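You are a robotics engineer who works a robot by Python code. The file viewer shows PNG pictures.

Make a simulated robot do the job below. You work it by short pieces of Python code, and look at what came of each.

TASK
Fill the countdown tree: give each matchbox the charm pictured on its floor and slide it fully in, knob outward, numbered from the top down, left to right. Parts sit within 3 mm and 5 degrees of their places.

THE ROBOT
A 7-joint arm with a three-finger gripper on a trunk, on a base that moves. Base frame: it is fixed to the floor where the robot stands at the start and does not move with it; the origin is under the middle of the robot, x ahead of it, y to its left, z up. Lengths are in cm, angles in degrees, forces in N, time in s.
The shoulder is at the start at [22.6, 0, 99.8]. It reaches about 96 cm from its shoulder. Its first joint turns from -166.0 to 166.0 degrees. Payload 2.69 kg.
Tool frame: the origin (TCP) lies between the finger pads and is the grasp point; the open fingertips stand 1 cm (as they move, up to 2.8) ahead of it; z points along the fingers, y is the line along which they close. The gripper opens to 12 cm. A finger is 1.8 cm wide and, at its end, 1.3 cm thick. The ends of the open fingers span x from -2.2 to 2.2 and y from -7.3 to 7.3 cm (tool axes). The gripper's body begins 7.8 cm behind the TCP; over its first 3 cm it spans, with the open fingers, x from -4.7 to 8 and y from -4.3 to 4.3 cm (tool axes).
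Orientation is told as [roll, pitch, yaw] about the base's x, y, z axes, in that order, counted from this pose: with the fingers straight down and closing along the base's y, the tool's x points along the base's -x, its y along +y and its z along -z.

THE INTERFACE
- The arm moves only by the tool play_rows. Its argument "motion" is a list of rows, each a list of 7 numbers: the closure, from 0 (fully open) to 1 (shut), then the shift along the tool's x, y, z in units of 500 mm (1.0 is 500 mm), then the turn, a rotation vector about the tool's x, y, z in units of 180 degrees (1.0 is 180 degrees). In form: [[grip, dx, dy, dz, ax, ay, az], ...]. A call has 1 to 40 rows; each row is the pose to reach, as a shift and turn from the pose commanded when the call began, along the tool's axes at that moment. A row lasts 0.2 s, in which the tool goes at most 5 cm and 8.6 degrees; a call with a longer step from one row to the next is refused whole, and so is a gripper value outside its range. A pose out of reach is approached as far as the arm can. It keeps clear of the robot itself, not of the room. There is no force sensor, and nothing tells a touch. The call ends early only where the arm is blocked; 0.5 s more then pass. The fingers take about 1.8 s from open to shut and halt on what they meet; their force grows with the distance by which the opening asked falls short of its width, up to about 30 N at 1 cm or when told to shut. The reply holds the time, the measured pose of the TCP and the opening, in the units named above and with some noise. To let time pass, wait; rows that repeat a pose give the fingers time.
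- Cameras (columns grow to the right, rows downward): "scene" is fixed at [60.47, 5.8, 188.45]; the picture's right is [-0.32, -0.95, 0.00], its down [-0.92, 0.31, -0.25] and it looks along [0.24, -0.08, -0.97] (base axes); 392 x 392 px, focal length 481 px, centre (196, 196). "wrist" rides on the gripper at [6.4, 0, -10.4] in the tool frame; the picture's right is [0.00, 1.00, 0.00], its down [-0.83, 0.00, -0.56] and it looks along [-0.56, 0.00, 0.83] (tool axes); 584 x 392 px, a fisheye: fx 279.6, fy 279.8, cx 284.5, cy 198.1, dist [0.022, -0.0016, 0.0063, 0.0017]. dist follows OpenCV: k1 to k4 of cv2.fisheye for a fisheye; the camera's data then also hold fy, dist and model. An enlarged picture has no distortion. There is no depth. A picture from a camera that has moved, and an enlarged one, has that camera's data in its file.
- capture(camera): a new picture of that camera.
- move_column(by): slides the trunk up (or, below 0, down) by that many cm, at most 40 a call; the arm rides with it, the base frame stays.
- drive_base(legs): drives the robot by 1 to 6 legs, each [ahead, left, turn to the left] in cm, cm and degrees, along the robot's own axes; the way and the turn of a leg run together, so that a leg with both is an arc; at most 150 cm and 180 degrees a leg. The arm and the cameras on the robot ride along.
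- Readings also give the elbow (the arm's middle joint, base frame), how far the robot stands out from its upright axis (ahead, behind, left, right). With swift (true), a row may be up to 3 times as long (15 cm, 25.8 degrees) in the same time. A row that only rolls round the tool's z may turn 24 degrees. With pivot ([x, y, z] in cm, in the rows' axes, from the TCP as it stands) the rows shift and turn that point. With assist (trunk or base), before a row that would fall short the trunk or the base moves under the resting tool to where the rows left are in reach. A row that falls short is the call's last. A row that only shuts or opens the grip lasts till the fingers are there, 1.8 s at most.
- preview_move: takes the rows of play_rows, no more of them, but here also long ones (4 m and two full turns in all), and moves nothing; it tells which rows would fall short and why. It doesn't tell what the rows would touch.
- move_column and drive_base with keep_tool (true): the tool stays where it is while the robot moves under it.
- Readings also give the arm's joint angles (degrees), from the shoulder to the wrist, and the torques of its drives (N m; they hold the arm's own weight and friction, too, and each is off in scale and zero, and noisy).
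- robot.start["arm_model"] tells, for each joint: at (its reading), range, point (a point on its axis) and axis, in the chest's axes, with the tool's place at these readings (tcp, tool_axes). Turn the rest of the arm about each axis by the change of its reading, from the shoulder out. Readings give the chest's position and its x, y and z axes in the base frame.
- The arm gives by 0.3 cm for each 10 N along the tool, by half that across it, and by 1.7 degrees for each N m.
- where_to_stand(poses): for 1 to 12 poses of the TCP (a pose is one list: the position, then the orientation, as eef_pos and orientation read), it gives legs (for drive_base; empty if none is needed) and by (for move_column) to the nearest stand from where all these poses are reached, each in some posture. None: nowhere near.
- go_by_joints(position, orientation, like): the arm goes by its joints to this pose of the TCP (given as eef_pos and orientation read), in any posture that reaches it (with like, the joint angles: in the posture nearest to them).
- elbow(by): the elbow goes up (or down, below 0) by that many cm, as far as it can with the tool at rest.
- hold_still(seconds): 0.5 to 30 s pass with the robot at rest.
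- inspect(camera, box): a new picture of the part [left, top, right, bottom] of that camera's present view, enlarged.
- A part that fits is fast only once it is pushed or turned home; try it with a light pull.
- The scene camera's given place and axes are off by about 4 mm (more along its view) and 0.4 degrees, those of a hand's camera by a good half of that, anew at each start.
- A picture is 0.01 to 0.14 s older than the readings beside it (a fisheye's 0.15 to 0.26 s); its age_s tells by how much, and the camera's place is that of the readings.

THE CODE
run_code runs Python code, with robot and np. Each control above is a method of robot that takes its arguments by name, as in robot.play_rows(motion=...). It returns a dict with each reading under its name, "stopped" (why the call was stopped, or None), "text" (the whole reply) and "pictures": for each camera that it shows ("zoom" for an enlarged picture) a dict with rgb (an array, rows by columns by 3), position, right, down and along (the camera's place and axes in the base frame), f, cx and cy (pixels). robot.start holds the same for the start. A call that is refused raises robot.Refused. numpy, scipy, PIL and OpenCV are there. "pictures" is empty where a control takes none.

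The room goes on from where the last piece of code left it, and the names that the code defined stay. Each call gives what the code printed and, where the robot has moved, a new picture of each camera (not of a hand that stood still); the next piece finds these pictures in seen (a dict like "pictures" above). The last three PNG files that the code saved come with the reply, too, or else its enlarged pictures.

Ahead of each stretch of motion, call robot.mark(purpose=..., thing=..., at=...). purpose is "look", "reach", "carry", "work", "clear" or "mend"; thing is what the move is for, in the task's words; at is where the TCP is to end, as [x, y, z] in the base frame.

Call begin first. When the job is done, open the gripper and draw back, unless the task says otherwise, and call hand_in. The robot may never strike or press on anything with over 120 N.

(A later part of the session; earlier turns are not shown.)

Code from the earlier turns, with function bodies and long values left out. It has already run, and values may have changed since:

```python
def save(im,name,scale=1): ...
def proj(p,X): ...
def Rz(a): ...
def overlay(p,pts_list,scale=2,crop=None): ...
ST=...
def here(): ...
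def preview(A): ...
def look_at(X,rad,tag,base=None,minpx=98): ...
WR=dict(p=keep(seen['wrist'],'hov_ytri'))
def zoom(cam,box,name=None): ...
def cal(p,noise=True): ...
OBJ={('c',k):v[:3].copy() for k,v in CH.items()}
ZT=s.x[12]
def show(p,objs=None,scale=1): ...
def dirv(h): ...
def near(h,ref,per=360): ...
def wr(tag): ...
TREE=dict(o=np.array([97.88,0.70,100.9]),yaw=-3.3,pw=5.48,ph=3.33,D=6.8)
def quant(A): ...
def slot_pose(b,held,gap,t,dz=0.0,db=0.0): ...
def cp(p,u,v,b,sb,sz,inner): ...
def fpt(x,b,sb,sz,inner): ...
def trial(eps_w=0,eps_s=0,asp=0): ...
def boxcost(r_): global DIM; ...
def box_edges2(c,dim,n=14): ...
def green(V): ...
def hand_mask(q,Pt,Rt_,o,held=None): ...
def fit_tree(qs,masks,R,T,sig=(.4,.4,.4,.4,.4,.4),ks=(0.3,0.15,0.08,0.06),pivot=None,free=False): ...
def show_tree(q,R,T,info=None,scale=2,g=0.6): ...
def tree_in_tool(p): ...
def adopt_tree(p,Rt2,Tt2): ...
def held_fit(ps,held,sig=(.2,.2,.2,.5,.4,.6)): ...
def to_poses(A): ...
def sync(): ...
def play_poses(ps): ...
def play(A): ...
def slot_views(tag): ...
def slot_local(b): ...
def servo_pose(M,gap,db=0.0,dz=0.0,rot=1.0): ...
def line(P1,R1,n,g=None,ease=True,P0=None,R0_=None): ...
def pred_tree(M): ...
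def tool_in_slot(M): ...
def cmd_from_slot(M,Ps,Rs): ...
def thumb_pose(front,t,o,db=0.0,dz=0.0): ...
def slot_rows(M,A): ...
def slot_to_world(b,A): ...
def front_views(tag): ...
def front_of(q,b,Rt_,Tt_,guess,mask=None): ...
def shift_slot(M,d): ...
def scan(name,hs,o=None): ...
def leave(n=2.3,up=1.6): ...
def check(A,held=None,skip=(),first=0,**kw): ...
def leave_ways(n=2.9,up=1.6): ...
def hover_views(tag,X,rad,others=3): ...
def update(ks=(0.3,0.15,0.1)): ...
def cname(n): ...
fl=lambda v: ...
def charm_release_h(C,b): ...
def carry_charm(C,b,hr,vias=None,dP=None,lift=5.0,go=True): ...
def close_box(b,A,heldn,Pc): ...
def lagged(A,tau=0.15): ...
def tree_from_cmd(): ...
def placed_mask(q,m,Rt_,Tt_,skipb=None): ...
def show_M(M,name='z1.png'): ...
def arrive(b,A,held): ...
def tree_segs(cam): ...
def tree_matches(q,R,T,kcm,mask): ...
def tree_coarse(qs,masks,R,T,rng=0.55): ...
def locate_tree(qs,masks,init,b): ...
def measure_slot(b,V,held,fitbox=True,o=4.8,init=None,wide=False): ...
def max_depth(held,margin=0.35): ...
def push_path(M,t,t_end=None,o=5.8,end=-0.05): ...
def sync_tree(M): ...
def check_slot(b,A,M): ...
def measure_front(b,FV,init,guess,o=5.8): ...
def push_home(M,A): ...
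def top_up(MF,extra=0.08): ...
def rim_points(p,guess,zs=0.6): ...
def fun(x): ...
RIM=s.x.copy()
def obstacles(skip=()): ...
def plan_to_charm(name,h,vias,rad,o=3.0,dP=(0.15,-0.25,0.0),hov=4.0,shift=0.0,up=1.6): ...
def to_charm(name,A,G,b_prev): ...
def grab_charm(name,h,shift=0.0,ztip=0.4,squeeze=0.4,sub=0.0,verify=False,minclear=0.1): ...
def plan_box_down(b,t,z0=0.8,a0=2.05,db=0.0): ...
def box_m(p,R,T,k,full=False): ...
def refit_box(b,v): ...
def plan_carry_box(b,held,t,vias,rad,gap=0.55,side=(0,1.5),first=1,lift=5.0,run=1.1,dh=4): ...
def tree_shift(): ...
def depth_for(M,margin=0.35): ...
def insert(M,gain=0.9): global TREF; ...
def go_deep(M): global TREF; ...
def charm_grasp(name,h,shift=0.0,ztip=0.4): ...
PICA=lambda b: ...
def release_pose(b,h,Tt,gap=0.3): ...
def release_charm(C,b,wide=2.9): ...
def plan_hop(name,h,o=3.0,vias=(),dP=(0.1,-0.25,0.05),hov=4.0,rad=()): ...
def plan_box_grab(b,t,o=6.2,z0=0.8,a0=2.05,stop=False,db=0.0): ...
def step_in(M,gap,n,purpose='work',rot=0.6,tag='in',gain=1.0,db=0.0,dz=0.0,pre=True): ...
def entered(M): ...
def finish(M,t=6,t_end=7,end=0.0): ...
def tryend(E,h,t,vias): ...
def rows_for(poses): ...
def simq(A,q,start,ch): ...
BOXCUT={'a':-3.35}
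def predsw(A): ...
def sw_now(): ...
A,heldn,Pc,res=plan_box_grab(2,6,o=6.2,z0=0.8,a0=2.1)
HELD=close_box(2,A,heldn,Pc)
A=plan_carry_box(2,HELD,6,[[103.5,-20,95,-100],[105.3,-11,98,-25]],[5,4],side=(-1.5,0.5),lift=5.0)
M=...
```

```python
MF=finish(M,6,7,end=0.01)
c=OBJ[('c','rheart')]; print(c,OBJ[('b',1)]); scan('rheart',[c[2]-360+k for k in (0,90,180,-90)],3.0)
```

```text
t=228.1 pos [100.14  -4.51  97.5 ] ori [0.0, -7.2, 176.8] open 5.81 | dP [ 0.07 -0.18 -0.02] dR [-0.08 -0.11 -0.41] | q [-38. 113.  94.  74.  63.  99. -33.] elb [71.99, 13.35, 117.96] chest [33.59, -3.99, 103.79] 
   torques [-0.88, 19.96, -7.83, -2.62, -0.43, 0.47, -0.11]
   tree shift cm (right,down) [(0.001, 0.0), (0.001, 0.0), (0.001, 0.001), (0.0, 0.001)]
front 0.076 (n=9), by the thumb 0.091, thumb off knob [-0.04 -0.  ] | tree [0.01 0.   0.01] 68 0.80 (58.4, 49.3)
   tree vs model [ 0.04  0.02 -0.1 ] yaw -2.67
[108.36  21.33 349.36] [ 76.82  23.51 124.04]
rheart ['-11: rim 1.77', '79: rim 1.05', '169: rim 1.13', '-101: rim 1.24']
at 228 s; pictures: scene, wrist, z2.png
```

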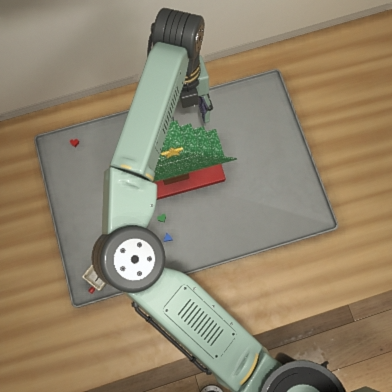

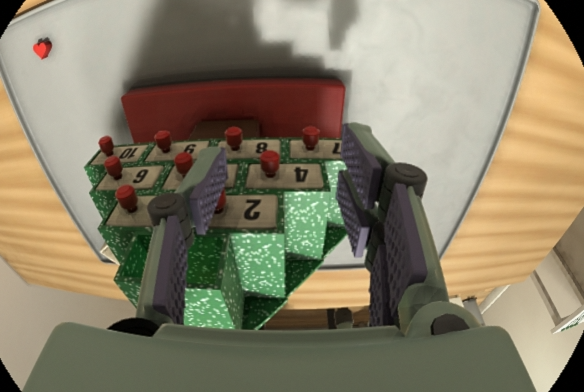

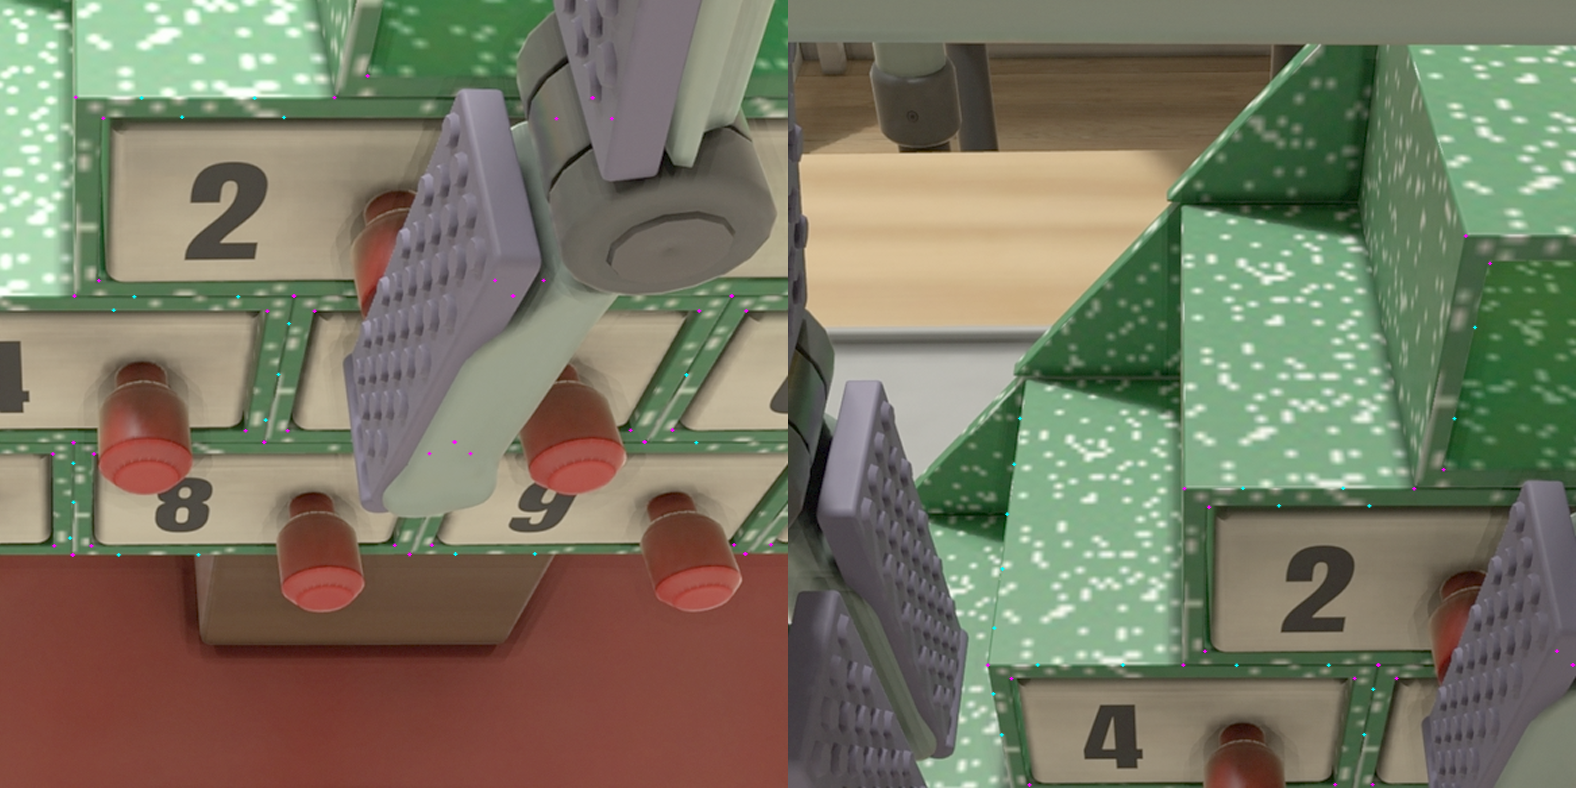

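```python
h=OBJ[('c','rheart')][2]-360+90
A,G,cl=plan_to_charm('rheart',h,[[106.5,10,98,35,2,4.2]],[8],o=3.0,up=1.6,dP=(0.3,-0.3,0.1))
print(np.round(A,1)); print(predsw(A))
```

```text
15 rows; every row is in reach
clear: finger-knob2 1.96@0, finger-row3 2.77@0, finger-knob3 2.99@2, finger-rheart 3.22@13, finger-rim 3.52@13, finger-row2 3.54@0 | arm [('wall', (6.28, 13.0)), ('star', (10.64, 0.0))]
   q min [-42. 102.  96.  41.  63.  90. -78.] max [-33. 113. 104.  66.  72. 101. -30.] ikerr 0.00 sw 73
clear: finger-knob2 2.27@0, finger-knob3 2.93@3, finger-rheart 3.24@28, finger-row3 3.39@0 | arm []
[[100.6  -4.4  97.5  -2.8   7.3   5.8]
 [102.   -4.4  98.2  -2.8   7.3   5.8]
 [103.2  -2.9  99.    1.2   6.8   5.6]
 [103.9  -0.2  98.8   8.5   5.7   5.3]
 [104.6   2.8  98.6  16.1   4.7   5. ]
 [105.3   5.6  98.1  23.8   3.7   4.7]
 [105.9   8.2  97.4  31.5   2.8   4.4]
 [106.4  10.7  96.3  39.2   2.1   4.1]
 [106.8  13.   95.   46.9   1.6   3.9]
 [107.1  15.2  93.3  54.7   1.1   3.7]
 [107.4  17.2  91.5  62.4   0.8   3.5]
 [107.6  19.1  89.8  69.7   0.4   3.3]
 [107.8  20.5  88.5  75.1   0.2   3.1]
 [107.9  21.4  87.8  78.3   0.    3. ]
 [107.9  21.7  87.5  79.4   0.    3. ]]
[73, 73, 73, 72, 71, 70, 69, 68, 68]
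at 228 s; pictures: scene, wrist
```

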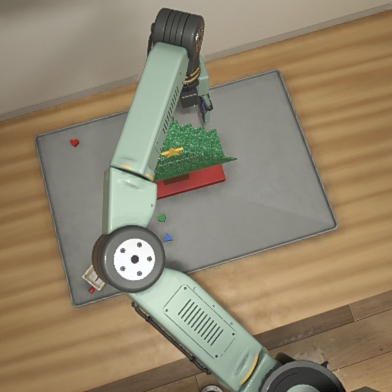

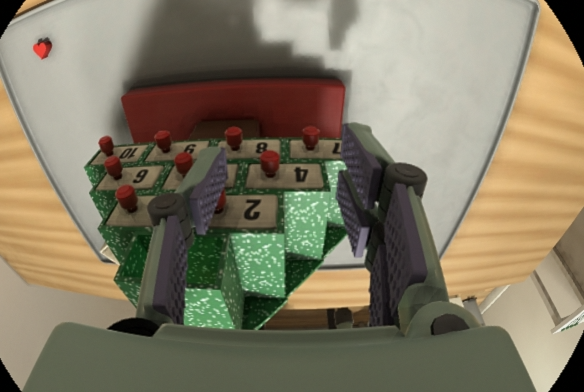

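```python
to_charm('rheart',A,G,2); h=near(OBJ[('c','rheart')][2]+90,79); print(h); scan('rheart',[h],3.0)
```

```text
t=231.4 pos [108.14  21.25  87.49] ori [0.0, 0.1, -100.7] open 3.02 | dP [ 0.24 -0.41 -0.03] dR [ 0.1  -0.02 -0.06] | q [-42. 103. 108.  42.  68.  88. -78.] elb [72.53, 16.72, 110.76] chest [33.58, -3.99, 103.79] 
178 med res px 0.28 S [-0.54 -0.01 -0.29 -0.24 -0.25  0.16] W [ 0.12 -0.22  0.1   0.08 -0.25  0.05] sdW [0.02 0.03 0.03 0.04 0.04 0.04] ZT 80.42+-0.04 bias [-0.34 -0.33] {'L': 6.64, 'W': 4.834, 'H': 2.587, 't': 0.3, 'r': 0.08, 'rv': 0.25, 'rt': 0.14, 'rb': 0.15, 'star': 1.113, 'tri': 1.225, 'disc': 0.938, 'heart': 1.056, 'q': 0.58, 'th': 1.054}
stop noise [ 0.11  0.12 -0.03 -0.22 -0.42  0.4 ] offs [ 0.27 -0.45  0.2 ] [ 0.03  0.15 -0.74]
[108.35  21.35 349.49]
79.49459632098916
rheart ['79: rim 1.07']
at 231 s; pictures: scene, wrist, z3.png
```

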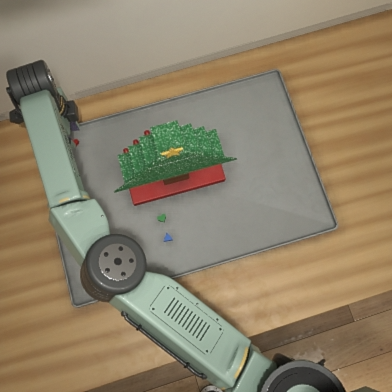

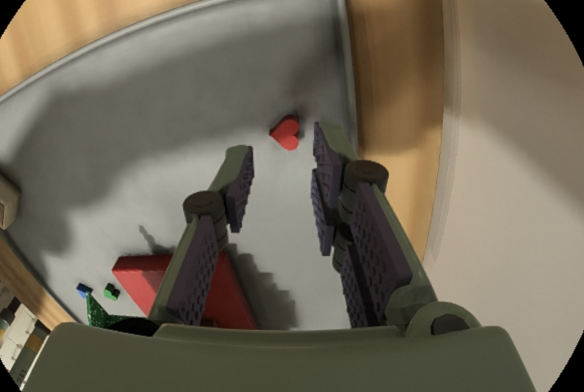

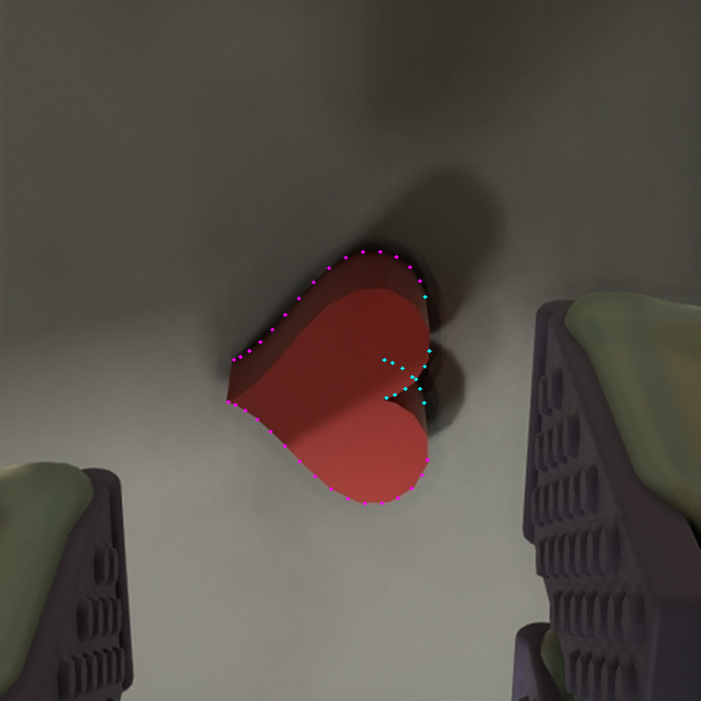

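```python
C=grab_charm('rheart',h,ztip=0.45,verify=True); print(C['ok'])
C['href']=79; hm=charm_release_h(C,1); print(hm)
for hr in (hm,OBJ[('b',1)][2]):
    A=carry_charm(C,1,hr,vias=[[93,24.5,90,(h+hr)/2]],dP=np.array([0.15,-0.25,0.1]),go=False); print(predsw(A))
```

```text
clear: finger-floor 0.43@5, finger-rim 1.08@4, link-rim 3.74@5, link-floor 4.63@5 | arm [('wall', (6.37, 2.0)), ('panel', (12.34, 5.0))]
   q min [-42. 100. 108.  42.  68.  85. -79.] max [-41. 103. 109.  44.  69.  88. -78.] ikerr 0.00 sw 69
t=232.7 pos [108.07  21.47  83.4 ] ori [-0.1, 0.1, -100.2] open 3.02 | dP [ 0.16 -0.35 -0.07] dR [ 0.12  0.08 -0.21] | q [-42. 100. 109.  44.  70.  85. -79.] elb [72.15, 17.2, 109.01] chest [33.58, -3.99, 103.79] 
before closing: off [-0.24  0.07  0.02] turn -0.1 32
t=233.5 pos [107.89  21.2   83.31] ori [-0.1, 0.1, -100.2] open 1.87 | dP [-0.02 -0.38 -0.16] dR [ 0.12  0.08 -0.21] | q [-43. 100. 109.  45.  70.  85. -79.] elb [72.24, 17.52, 109.14] chest [33.58, -3.99, 103.79] 
width 1.91 opening 1.87 | charm in tool [-0.01  0.15  3.08] moved [-0.02 -0.01  0.17  0.   -0.03  0.02] 23
True
34.046825073865534
clear: finger-1 0.51@13, finger-rim 1.79@0, finger-k1 2.60@13, link-rim 4.53@0, link-1 4.71@13 | arm [('wall', (6.37, 0.0)), ('panel', (12.55, 0.0))]
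   q min [-98. 101.  93.  43.  68.  77. -79.] max [-42. 113. 108. 117.  72.  88. -52.] ikerr 0.00 sw 69
14 rows
every row is in reach
[69, 69, 68, 68, 68, 68, 68, 68, 68]
clear: finger-1 0.51@13, finger-rim 1.79@0, finger-k1 2.77@13, link-rim 4.53@0, link-1 4.71@13 | arm [('wall', (6.37, 0.0)), ('panel', (12.55, 0.0))]
   q min [ -98.  101.   93.   43.   68.   77. -142.] max [-42. 113. 108. 118.  72.  88. -79.] ikerr 0.00 sw 69
14 rows
every row is in reach
[69, 69, 67, 65, 62, 58, 56, 55, 55]
at 234 s; pictures: scene, wrist, z1.png
```

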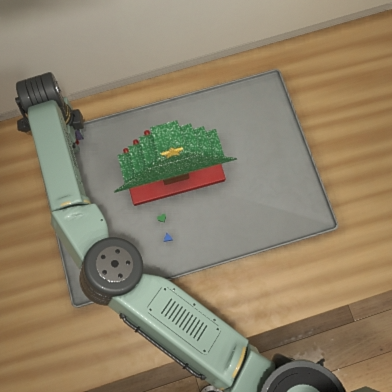

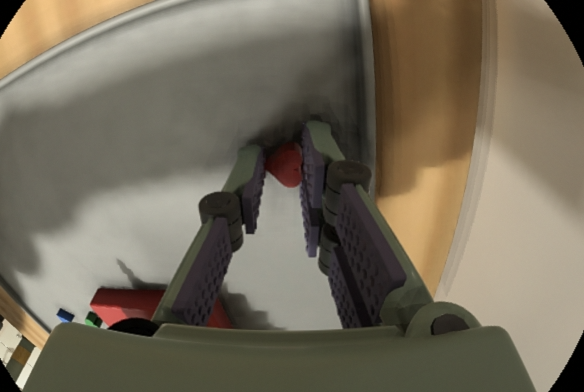

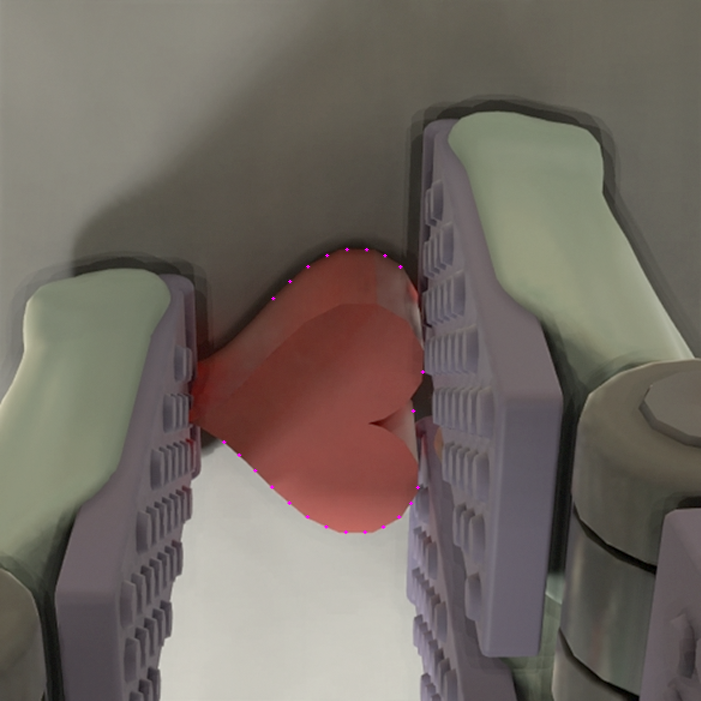

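```python
hr=OBJ[('b',1)][2]
carry_charm(C,1,hr,vias=[[93,23,90,(h+hr)/2]],dP=np.array([0.15,-0.25,0.1])); print(sw_now())
```

```text
clear: finger-1 0.51@13, finger-rim 1.79@0, finger-k1 2.77@13, link-rim 4.52@0, link-1 4.71@13 | arm [('wall', (6.37, 0.0)), ('panel', (12.55, 0.0))]
   q min [ -98.  101.   93.   43.   68.   77. -142.] max [-42. 113. 108. 118.  72.  88. -79.] ikerr 0.00 sw 69
14 rows
t=236.6 pos [77.16 22.45 85.99] ori [-0.1, -0.3, -55.4] open 1.87 | dP [ 0.05 -0.38 -0.13] dR [-0.3  -0.09 -0.2 ] | q [ -98.  108.   91.  118.   74.   81. -142.] elb [42.53, 30.6, 114.37] chest [33.69, -3.94, 103.43] 
179 med res px 0.28 S [-0.54 -0.01 -0.3  -0.24 -0.26  0.15] W [ 0.12 -0.22  0.1   0.07 -0.24  0.04] sdW [0.02 0.03 0.03 0.04 0.04 0.04] ZT 80.42+-0.04 bias [-0.35 -0.34] {'L': 6.641, 'W': 4.835, 'H': 2.588, 't': 0.3, 'r': 0.08, 'rv': 0.25, 'rt': 0.14, 'rb': 0.15, 'star': 1.114, 'tri': 1.225, 'disc': 0.933, 'heart': 1.056, 'q': 0.58, 'th': 1.055}
stop noise [ 0.13  0.15 -0.04 -0.13  0.16 -0.04] offs [ 0.35 -0.24  0.23] [-0.17 -0.14 -0.03]
charm in box frame [-1.15 -0.18  2.85] tips over rim 0.53
74.01820738175924
at 237 s; pictures: scene, wrist, z2.png
```

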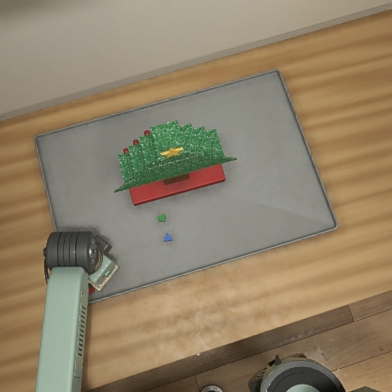

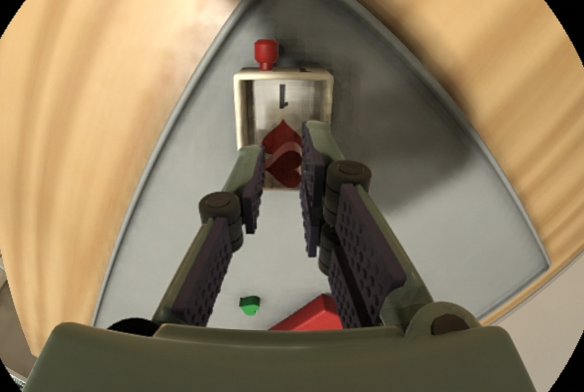

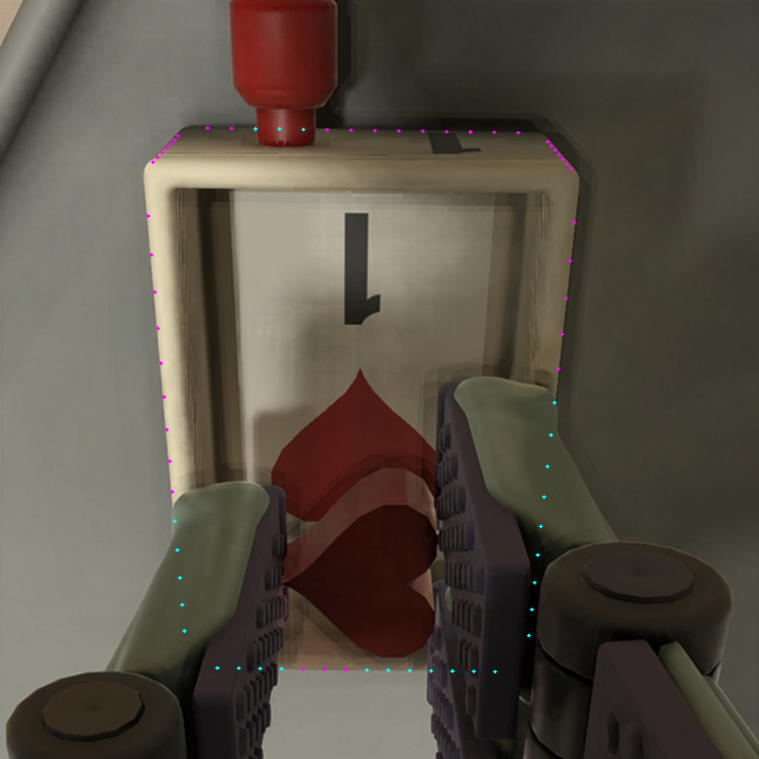

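```python
release_charm(C,1,3.0)
wr('after1'); v=look_at(np.r_[OBJ[('b',1)][:2],ZT+1.5],4.6,'after1'); R_,T_,info=refit_box(1,v); save(show(v,scale=1.3),'z2.png')
ST['dP']=ST['dP']*[1,1,0.4]
A,heldn,Pc,res=plan_box_grab(1,6,o=6.2,z0=0.8,a0=2.1); print(preview(A))
```

```text
t=237.3 pos [77.03 22.56 85.98] ori [-0.1, -0.3, -55.4] open 3.02 | dP [ 0.14 -0.28  0.06] dR [-0.3  -0.09 -0.2 ] | q [ -99.  108.   91.  118.   74.   80. -142.] elb [41.94, 30.3, 114.54] chest [33.68, -3.95, 103.44] 
box 1 refit [-0.04  0.16  0.16 -0.03  0.04  0.39] 38 1.04
clear: finger-rim -0.07@6, finger-1 0.32@0, finger-floor 0.69@6, finger-k1 1.59@6, link-1 2.66@6 | arm [('panel', (19.2, 0.0)), ('1', (19.39, 6.0))]
   q min [-105.  106.   91.  116.   70.   75. -142.] max [ -99.  108.   94.  118.   74.   81. -133.] ikerr 0.00 sw 74
every row is in reach
at 237 s; pictures: scene, wrist, z2.png
```

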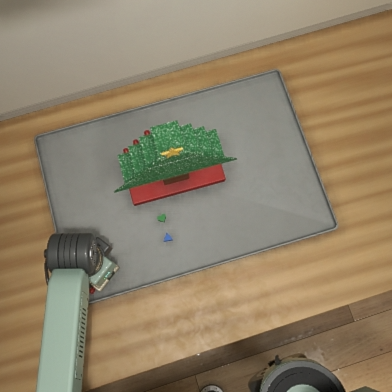

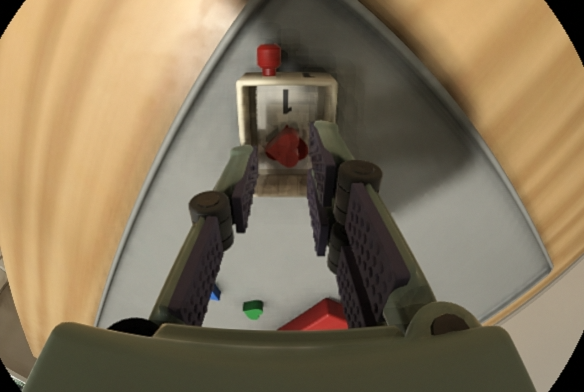

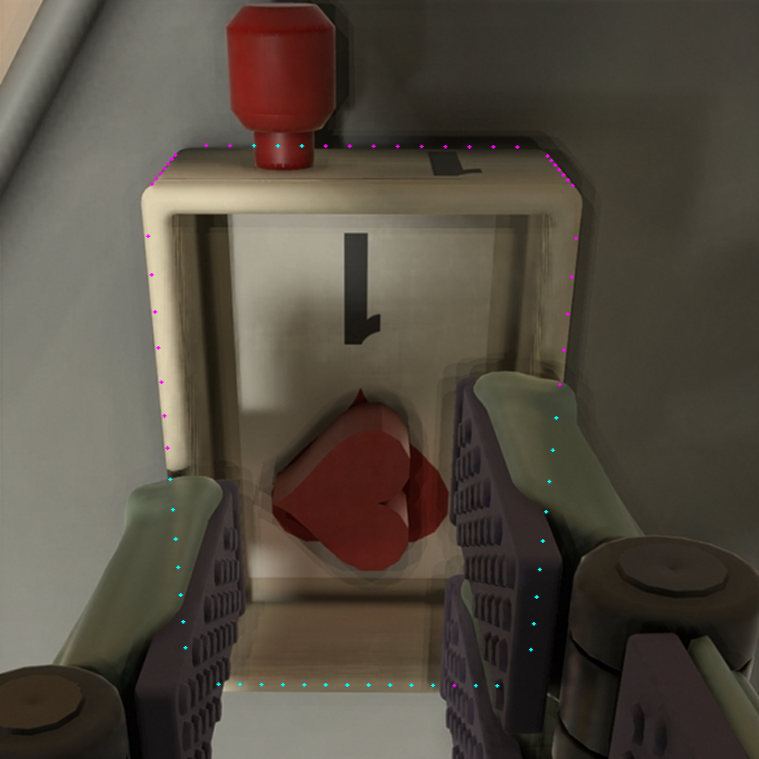

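```python
v=hover_views('after1b',np.r_[OBJ[('b',1)][:2],ZT+1.5],4.6,2); update(); R_,T_,info=refit_box(1,v); print(OBJ[('b',1)],ST['dP'],ST['dR'])
# where is the rim in this picture?
p=WR['p']; q=cal(p); Rr=Rz(RIM[4]); c0=np.array([91.16,-0.25,ZT])
pts=[c0+Rr@np.array([-RIM[1]+dx,y,dz]) for y in np.arange(16,30,1.0) for dx,dz in ((0.3,0),(0,0.9))]
pts+=[c0+Rr@np.array([x,RIM[2]-dx,dz]) for x in np.arange(-19,-8,1.0) for dx,dz in ((0.3,0),(0,0.9))]
save(overlay(q,[proj(q,np.array(pts))],2.2),'z1.png')
for o,a0,z0 in ((6.2,2.1,0.8),(5.8,2.1,1.0),(5.8,1.8,1.0),(5.7,1.8,1.1),(5.8,1.6,0.9)):
    print(o,a0,z0); A,heldn,Pc,res=plan_box_grab(1,6,o=o,z0=z0,a0=a0)
```

```text
181 med res px 0.28 S [-0.52  0.02 -0.29 -0.23 -0.26  0.14] W [ 0.13 -0.22  0.1   0.07 -0.24  0.03] sdW [0.02 0.03 0.03 0.04 0.04 0.04] ZT 80.43+-0.04 bias [-0.35 -0.34] {'L': 6.64, 'W': 4.835, 'H': 2.587, 't': 0.3, 'r': 0.08, 'rv': 0.25, 'rt': 0.14, 'rb': 0.15, 'star': 1.113, 'tri': 1.225, 'disc': 0.931, 'heart': 1.056, 'q': 0.58, 'th': 1.055}
stop noise [ 0.15 -0.09  0.07  0.08 -0.02  0.13] offs [ 0.26 -0.19  0.14] [-0.   -0.06 -0.31]
box 1 refit [ 0.03 -0.    0.05 -0.06  0.02  0.03] 39 0.86
[ 76.77  23.53 124.16] [ 0.26 -0.19  0.14] [-0.   -0.06 -0.31]
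6.2 2.1 0.8
clear: finger-rim -0.05@6, finger-1 0.35@0, finger-floor 0.69@6, finger-k1 1.59@6, link-1 2.66@6 | arm [('panel', (19.29, 0.0)), ('1', (19.39, 6.0))]
   q min [-105.  106.   91.  116.   70.   75. -142.] max [ -99.  108.   94.  118.   74.   81. -133.] ikerr 0.00 sw 74
5.8 2.1 1.0
clear: finger-rim 0.14@5, finger-1 0.41@0, finger-floor 0.85@5, finger-k1 1.40@5, link-1 2.72@5 | arm [('panel', (19.45, 0.0)), ('1', (19.58, 5.0))]
   q min [-105.  106.   91.  116.   70.   75. -142.] max [ -99.  108.   94.  118.   74.   81. -133.] ikerr 0.00 sw 74
5.8 1.8 1.0
clear: finger-rim 0.31@5, finger-1 0.41@0, finger-floor 0.85@5, finger-k1 1.47@5, link-1 2.70@5 | arm [('panel', (19.42, 0.0)), ('1', (19.57, 5.0))]
   q min [-104.  106.   91.  116.   70.   75. -142.] max [ -99.  108.   94.  118.   74.   81. -134.] ikerr 0.00 sw 74
5.7 1.8 1.1
clear: finger-1 0.41@5, finger-rim 0.41@5, finger-floor 0.93@5, finger-k1 1.39@5, link-1 2.74@5 | arm [('panel', (19.41, 0.0)), ('1', (19.67, 5.0))]
   q min [-104.  107.   91.  116.   70.   75. -142.] max [ -99.  108.   94.  118.   74.   81. -134.] ikerr 0.00 sw 74
5.8 1.6 0.9
clear: finger-1 0.41@0, finger-rim 0.41@5, finger-floor 0.75@5, finger-k1 1.54@5, link-1 2.59@5 | arm [('panel', (19.41, 0.0)), ('1', (19.46, 5.0))]
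   q min [-104.  106.   91.  116.   70.   75. -142.] max [ -99.  108.   94.  118.   74.   81. -134.] ikerr 0.00 sw 74
at 237 s; pictures: z1.png
```

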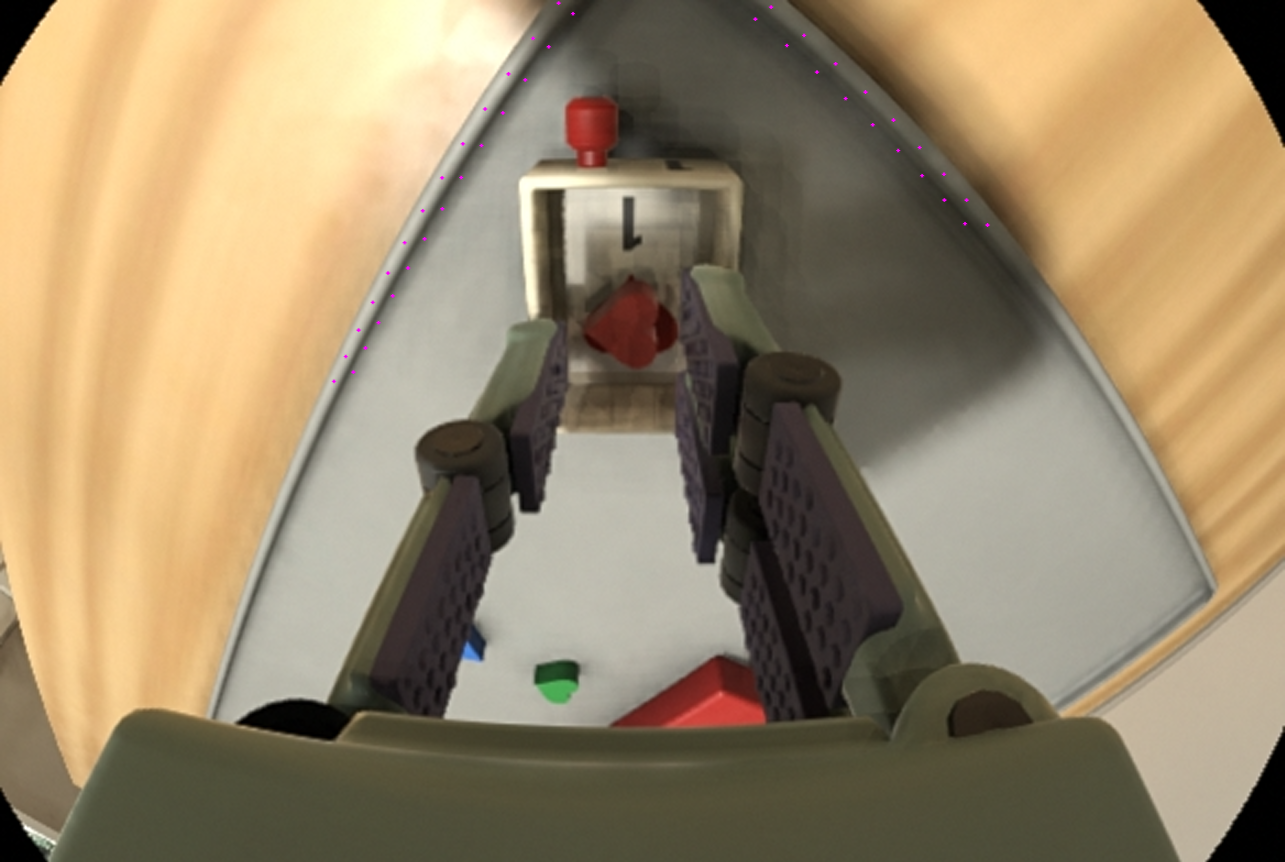

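```python
A,heldn,Pc,res=plan_box_grab(1,6,o=5.8,z0=1.05,a0=1.8)
HELD=close_box(1,A,heldn,Pc)
A=plan_carry_box(1,HELD,6,[[92,23.5,96,60],[105.3,16,101.5,10]],[8,6],side=(1.5,0.5),lift=5.0)
print(np.round(A[:,:5],1)); print(predsw(A))
```

```text
clear: finger-rim 0.32@5, finger-1 0.41@0, finger-floor 0.90@5, finger-k1 1.48@5, link-1 2.74@5 | arm [('panel', (19.42, 0.0)), ('1', (19.62, 5.0))]
   q min [-104.  106.   91.  116.   70.   75. -142.] max [ -99.  108.   94.  118.   74.   81. -134.] ikerr 0.00 sw 74
t=239.6 pos [75.52 25.21 84.09] ori [0.2, -6.1, -56.0] open 4.81 | dP [ 0.19 -0.24 -0.01] dR [ 0.03 -0.22 -0.3 ] | q [-105.  103.   92.  117.   75.   78. -134.] elb [38.57, 30.79, 111.8] chest [33.69, -3.94, 103.43] 
box in hand: moved [-0.06  0.01  0.21  0.17 -0.28  0.24] [0.01 0.01 0.01] 118 0.33 opening 4.81
27 rows; every row is in reach
clear: box-row1 0.56@26, box-row2 0.67@26, finger-rim 1.19@0, box-rim 1.38@0, box-knob2 1.49@24, box-knob3 1.64@23, finger-knob2 3.22@26 | arm [('wall', (6.46, 17.0)), ('shelf', (8.65, 19.0))]
   q min [-104.  104.   87.   43.   65.   79. -134.] max [-33. 112.  95. 116.  74. 108. -15.] ikerr 0.00 sw 78
clear: box-row1 0.57@55, box-row2 0.68@55, finger-rim 1.30@0, box-rim 1.49@0, box-knob2 1.49@52, box-knob3 1.64@47 | arm []
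[[ 75.3  25.4  84.8 123.8   6. ]
 [ 75.3  25.4  86.7 122.2   6. ]
 [ 76.5  25.3  89.4 116.4   6. ]
 [ 78.5  25.1  90.4 108.7   6. ]
 [ 80.6  24.8  91.3 101.1   6. ]
 [ 82.8  24.6  92.2  93.5   6. ]
 [ 84.9  24.3  93.   85.8   6. ]
 [ 87.   24.   93.9  78.2   6. ]
 [ 89.1  23.6  94.8  70.6   6. ]
 [ 91.1  23.   95.6  62.9   6. ]
 [ 93.2  22.3  96.5  55.3   6. ]
 [ 95.3  21.5  97.4  47.6   6. ]
 [ 97.3  20.5  98.2  40.    6. ]
 [ 99.4  19.4  99.   32.4   6. ]
 [101.4  18.2  99.9  24.7   6. ]
 [103.2  16.4 100.7  17.1   6. ]
 [104.6  13.7 101.4   9.6   6. ]
 [105.   10.3 101.7   4.6   6. ]
 [104.9   6.9 101.8   1.3   6. ]
 [104.7   4.2 101.9  -1.3   6. ]
 [104.6   2.5 101.9  -2.7   6. ]
 [104.6   2.  101.9  -3.    6. ]
 [104.6   1.5 101.7  -3.1   6. ]
 [104.5   1.  101.6  -3.1   6. ]
 [104.1   0.9 101.5  -3.1   6. ]
 [103.6   0.9 101.5  -3.1   6. ]
 [103.5   0.9 101.5  -3.1   6. ]]
[77, 78, 79, 81, 82, 84, 84, 85, 85, 85, 85, 85, 85, 85, 85]
at 240 s; pictures: scene, wrist, z1.png
```

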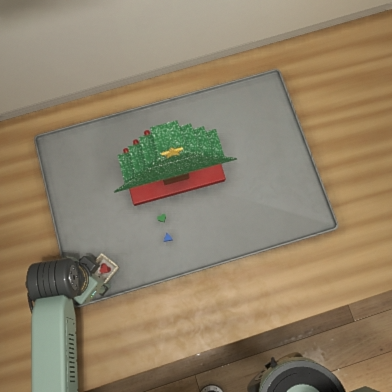

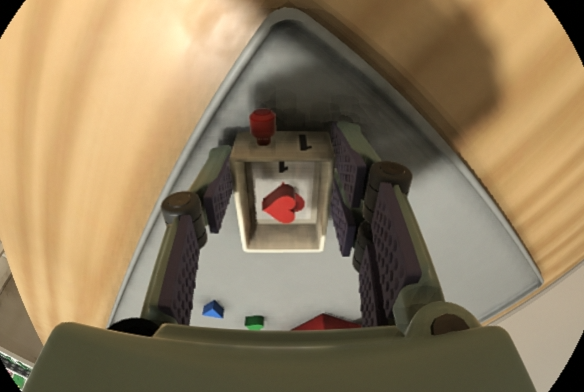

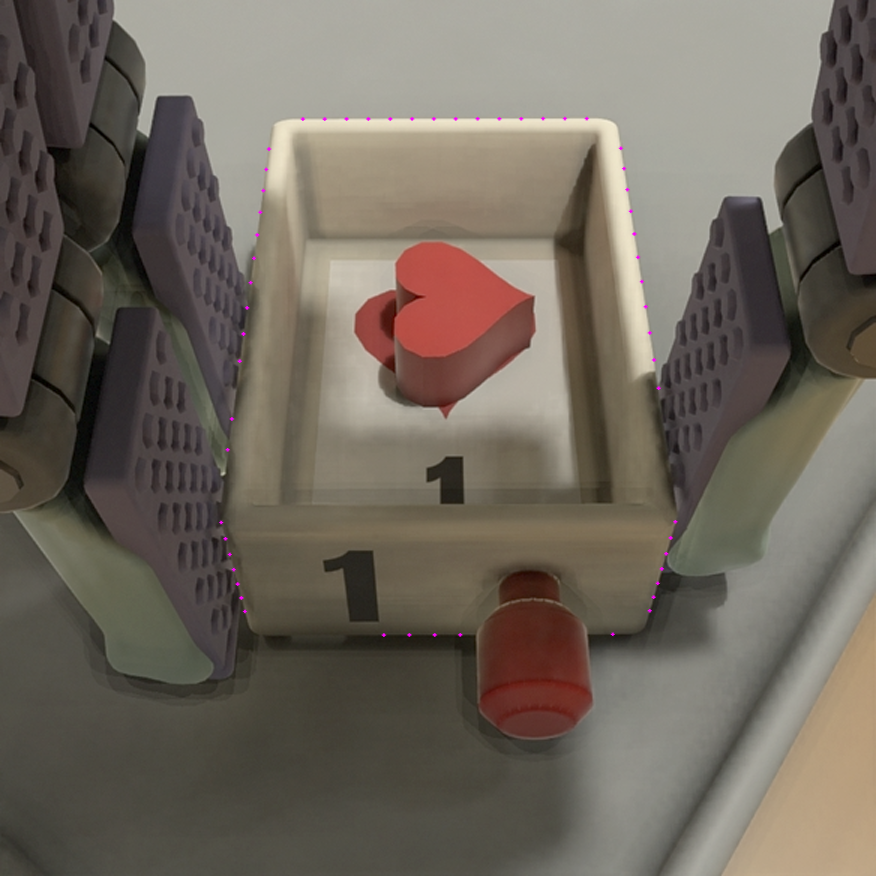

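```python
M=arrive(1,A,HELD); tree_shift(); TREF=zoom('scene',[175,125,245,195]); print('swivel',sw_now())
```

```text
t=245.2 pos [103.57   0.49 101.54] ori [0.3, -5.9, 176.9] open 4.81 | dP [ 0.11 -0.4   0.03] dR [-0.3  -0.08  0.02] | q [-36. 109.  85.  59.  73. 109. -24.] elb [73.3, 12.67, 115.53] chest [33.69, -3.95, 103.43] 
box back in slot frame (out,right,up) [ 0.659 -0.124 -0.062] turn [ 0.155 -0.361  0.031] | tree off [-0.11   0.127  0.063] [ 0.053  0.338 -0.013] sd [0.019 0.008 0.014] 21/24 0.60 (23.1, 13.3) | box [-0.007  0.005 -0.017  0.039  0.26   0.016] 128 0.28
   tree shift cm (right,down) [(0.001, 0.001), (0.001, 0.0), (0.001, 0.001), (0.0, 0.001)]
swivel 84.21252301444845
at 245 s; pictures: scene, wrist, z1.png
```

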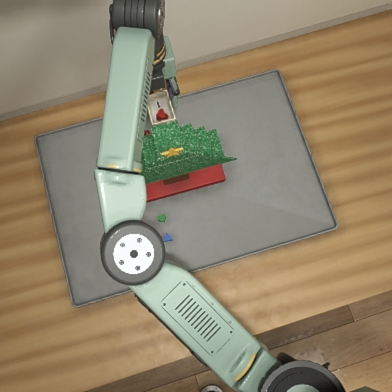

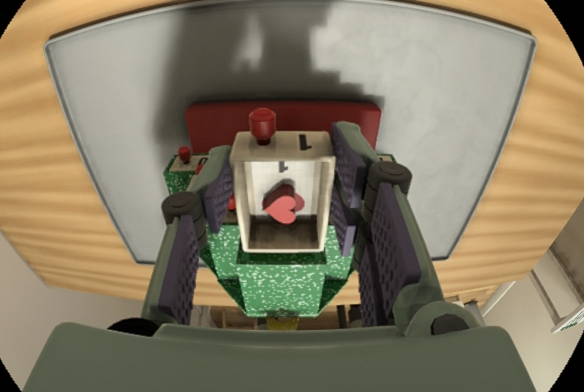

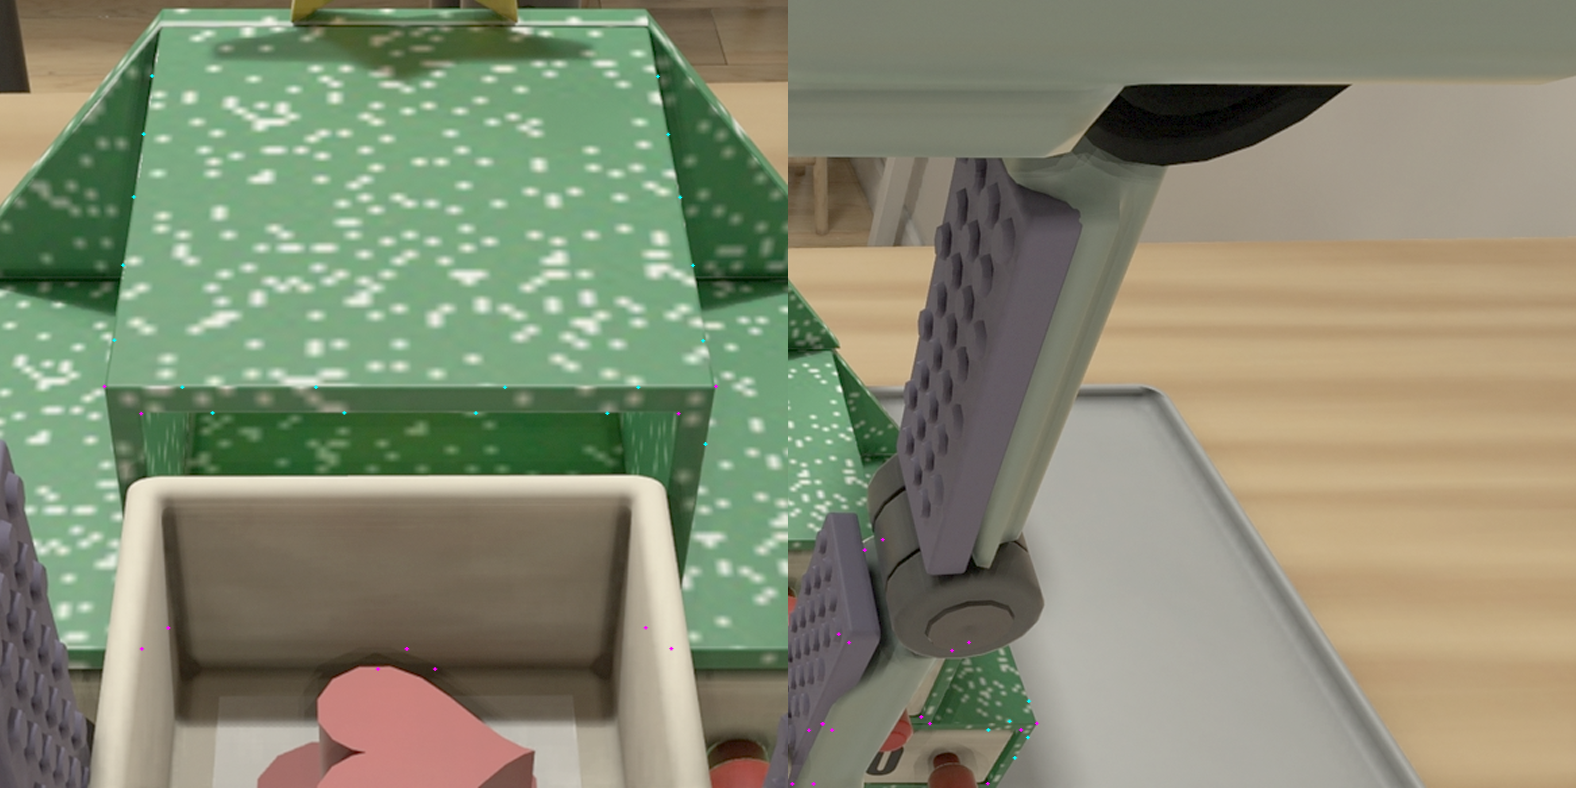

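```python
M=step_in(M,0.25,2,'carry',tag='mouth',gain=0.6)
```

```text
t=246.0 pos [103.3    0.6  101.49] ori [-0.1, -6.3, 176.4] open 4.81 | dP [ 0.23 -0.39 -0.04] dR [ 0.2   0.07 -0.5 ] | q [-36. 109.  85.  60.  73. 109. -24.] elb [73.18, 12.67, 115.75] chest [33.7, -3.95, 103.43] 
   torques [0.17, 21.81, -7.32, -2.19, -0.18, 0.26, 0.07]
box back in slot frame (out,right,up) [0.113 0.006 0.114] turn [ 0.155 -0.111 -0.309] | tree off [ 0.137 -0.057 -0.139] [-0.093 -0.033  0.321] sd [0.021 0.009 0.016] 17/19 0.19 (21.7, 14.0)
   tree shift cm (right,down) [(0.0, -0.0), (0.0, -0.0), (0.0, 0.0), (0.0, -0.0)]
at 246 s; pictures: scene, wrist, z1.png
```

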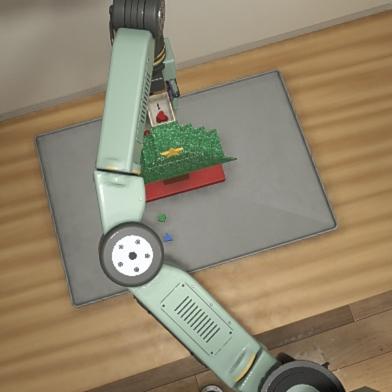

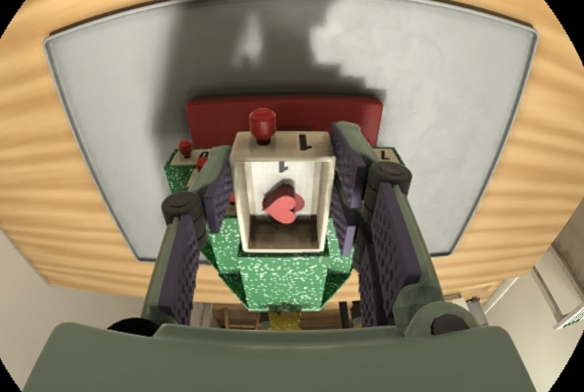

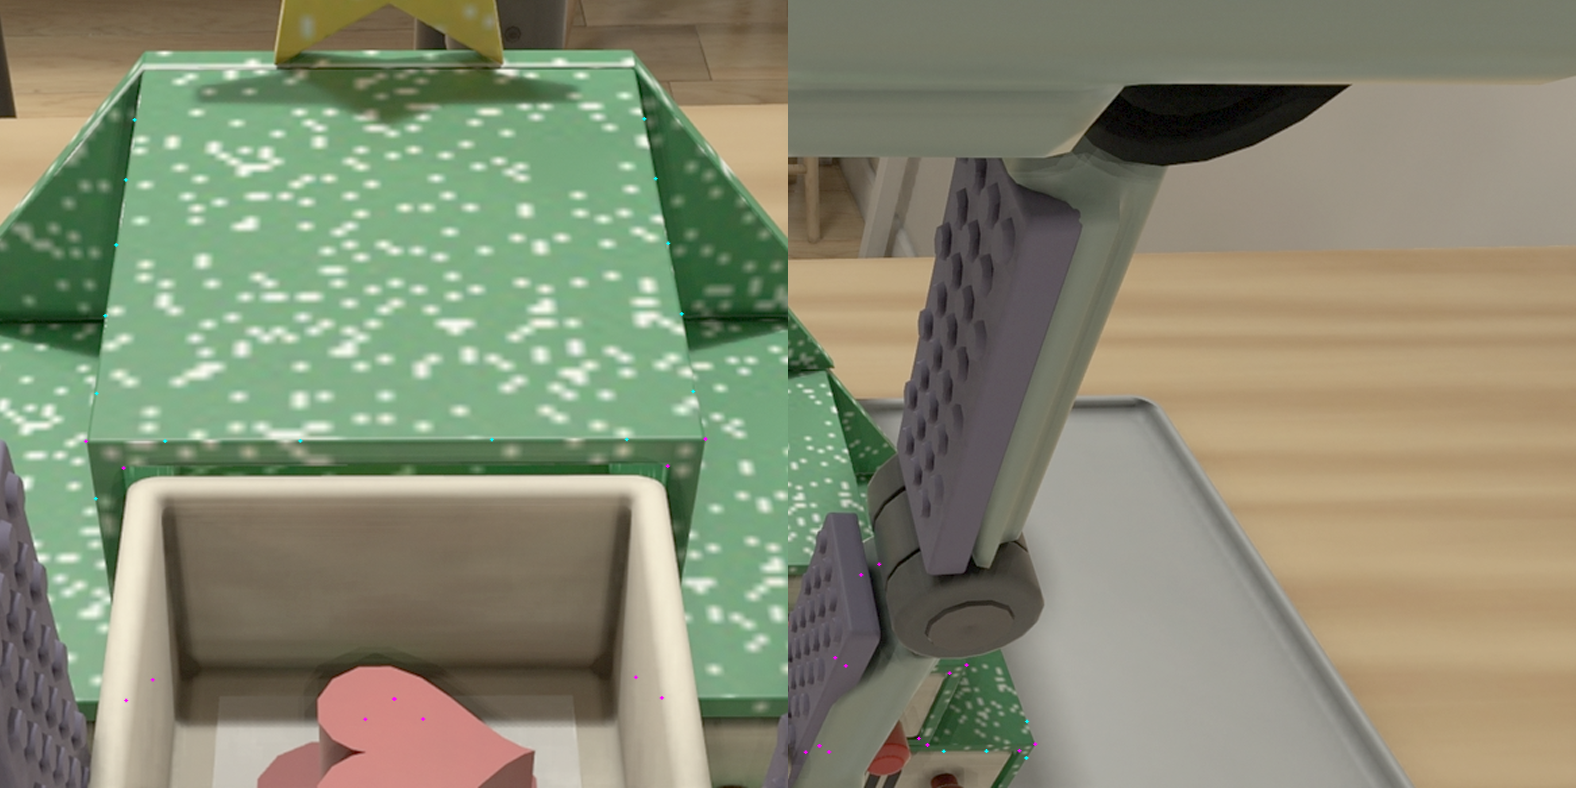

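```python
BOXCUT['a']=-2.85
M['e']=M['e'].copy()
Pb0,Rb0=servo_pose(M,0.11,0.0,0.03,rot=0.3); Pb,Rb_=servo_pose(M,-0.4,0.0,0.025,rot=0.3)
robot.mark(purpose='work',thing='slide matchbox 1 into its slot',at=fl(Pb))
play_poses(line(Pb0,Rb0,1,ease=False)+line(Pb,Rb_,3,P0=Pb0,R0_=Rb0,ease=False)); print(ST['last']['joint torques'])
V=slot_views('in1'); M=measure_slot(1,V,M['held'],init=pred_tree(M),fitbox=False); tree_shift(); show_M(M); print(entered(M))
```

```text
t=247.2 pos [102.65   0.61 101.48] ori [0.1, -6.1, 176.6] open 4.81 | dP [ 0.1  -0.41  0.04] dR [ 0.03 -0.15 -0.38] | q [-37. 109.  85.  62.  72. 109. -25.] elb [72.48, 13.64, 115.88] chest [33.7, -3.94, 103.43] 
[-0.56, 20.66, -8.26, -1.5, -0.26, 0.08, -0.04]
box back in slot frame (out,right,up) [-0.403  0.044  0.087] turn [ 0.196 -0.106 -0.341] | tree off [ 0.003 -0.043 -0.062] [-0.087  0.028  0.125] sd [0.019 0.008 0.015] 20/23 0.29 (21.2, 13.9)
   tree shift cm (right,down) [(0.0, 0.001), (0.0, 0.0), (0.001, 0.001), (0.0, 0.0)]
True
at 247 s; pictures: scene, wrist, z1.png
```

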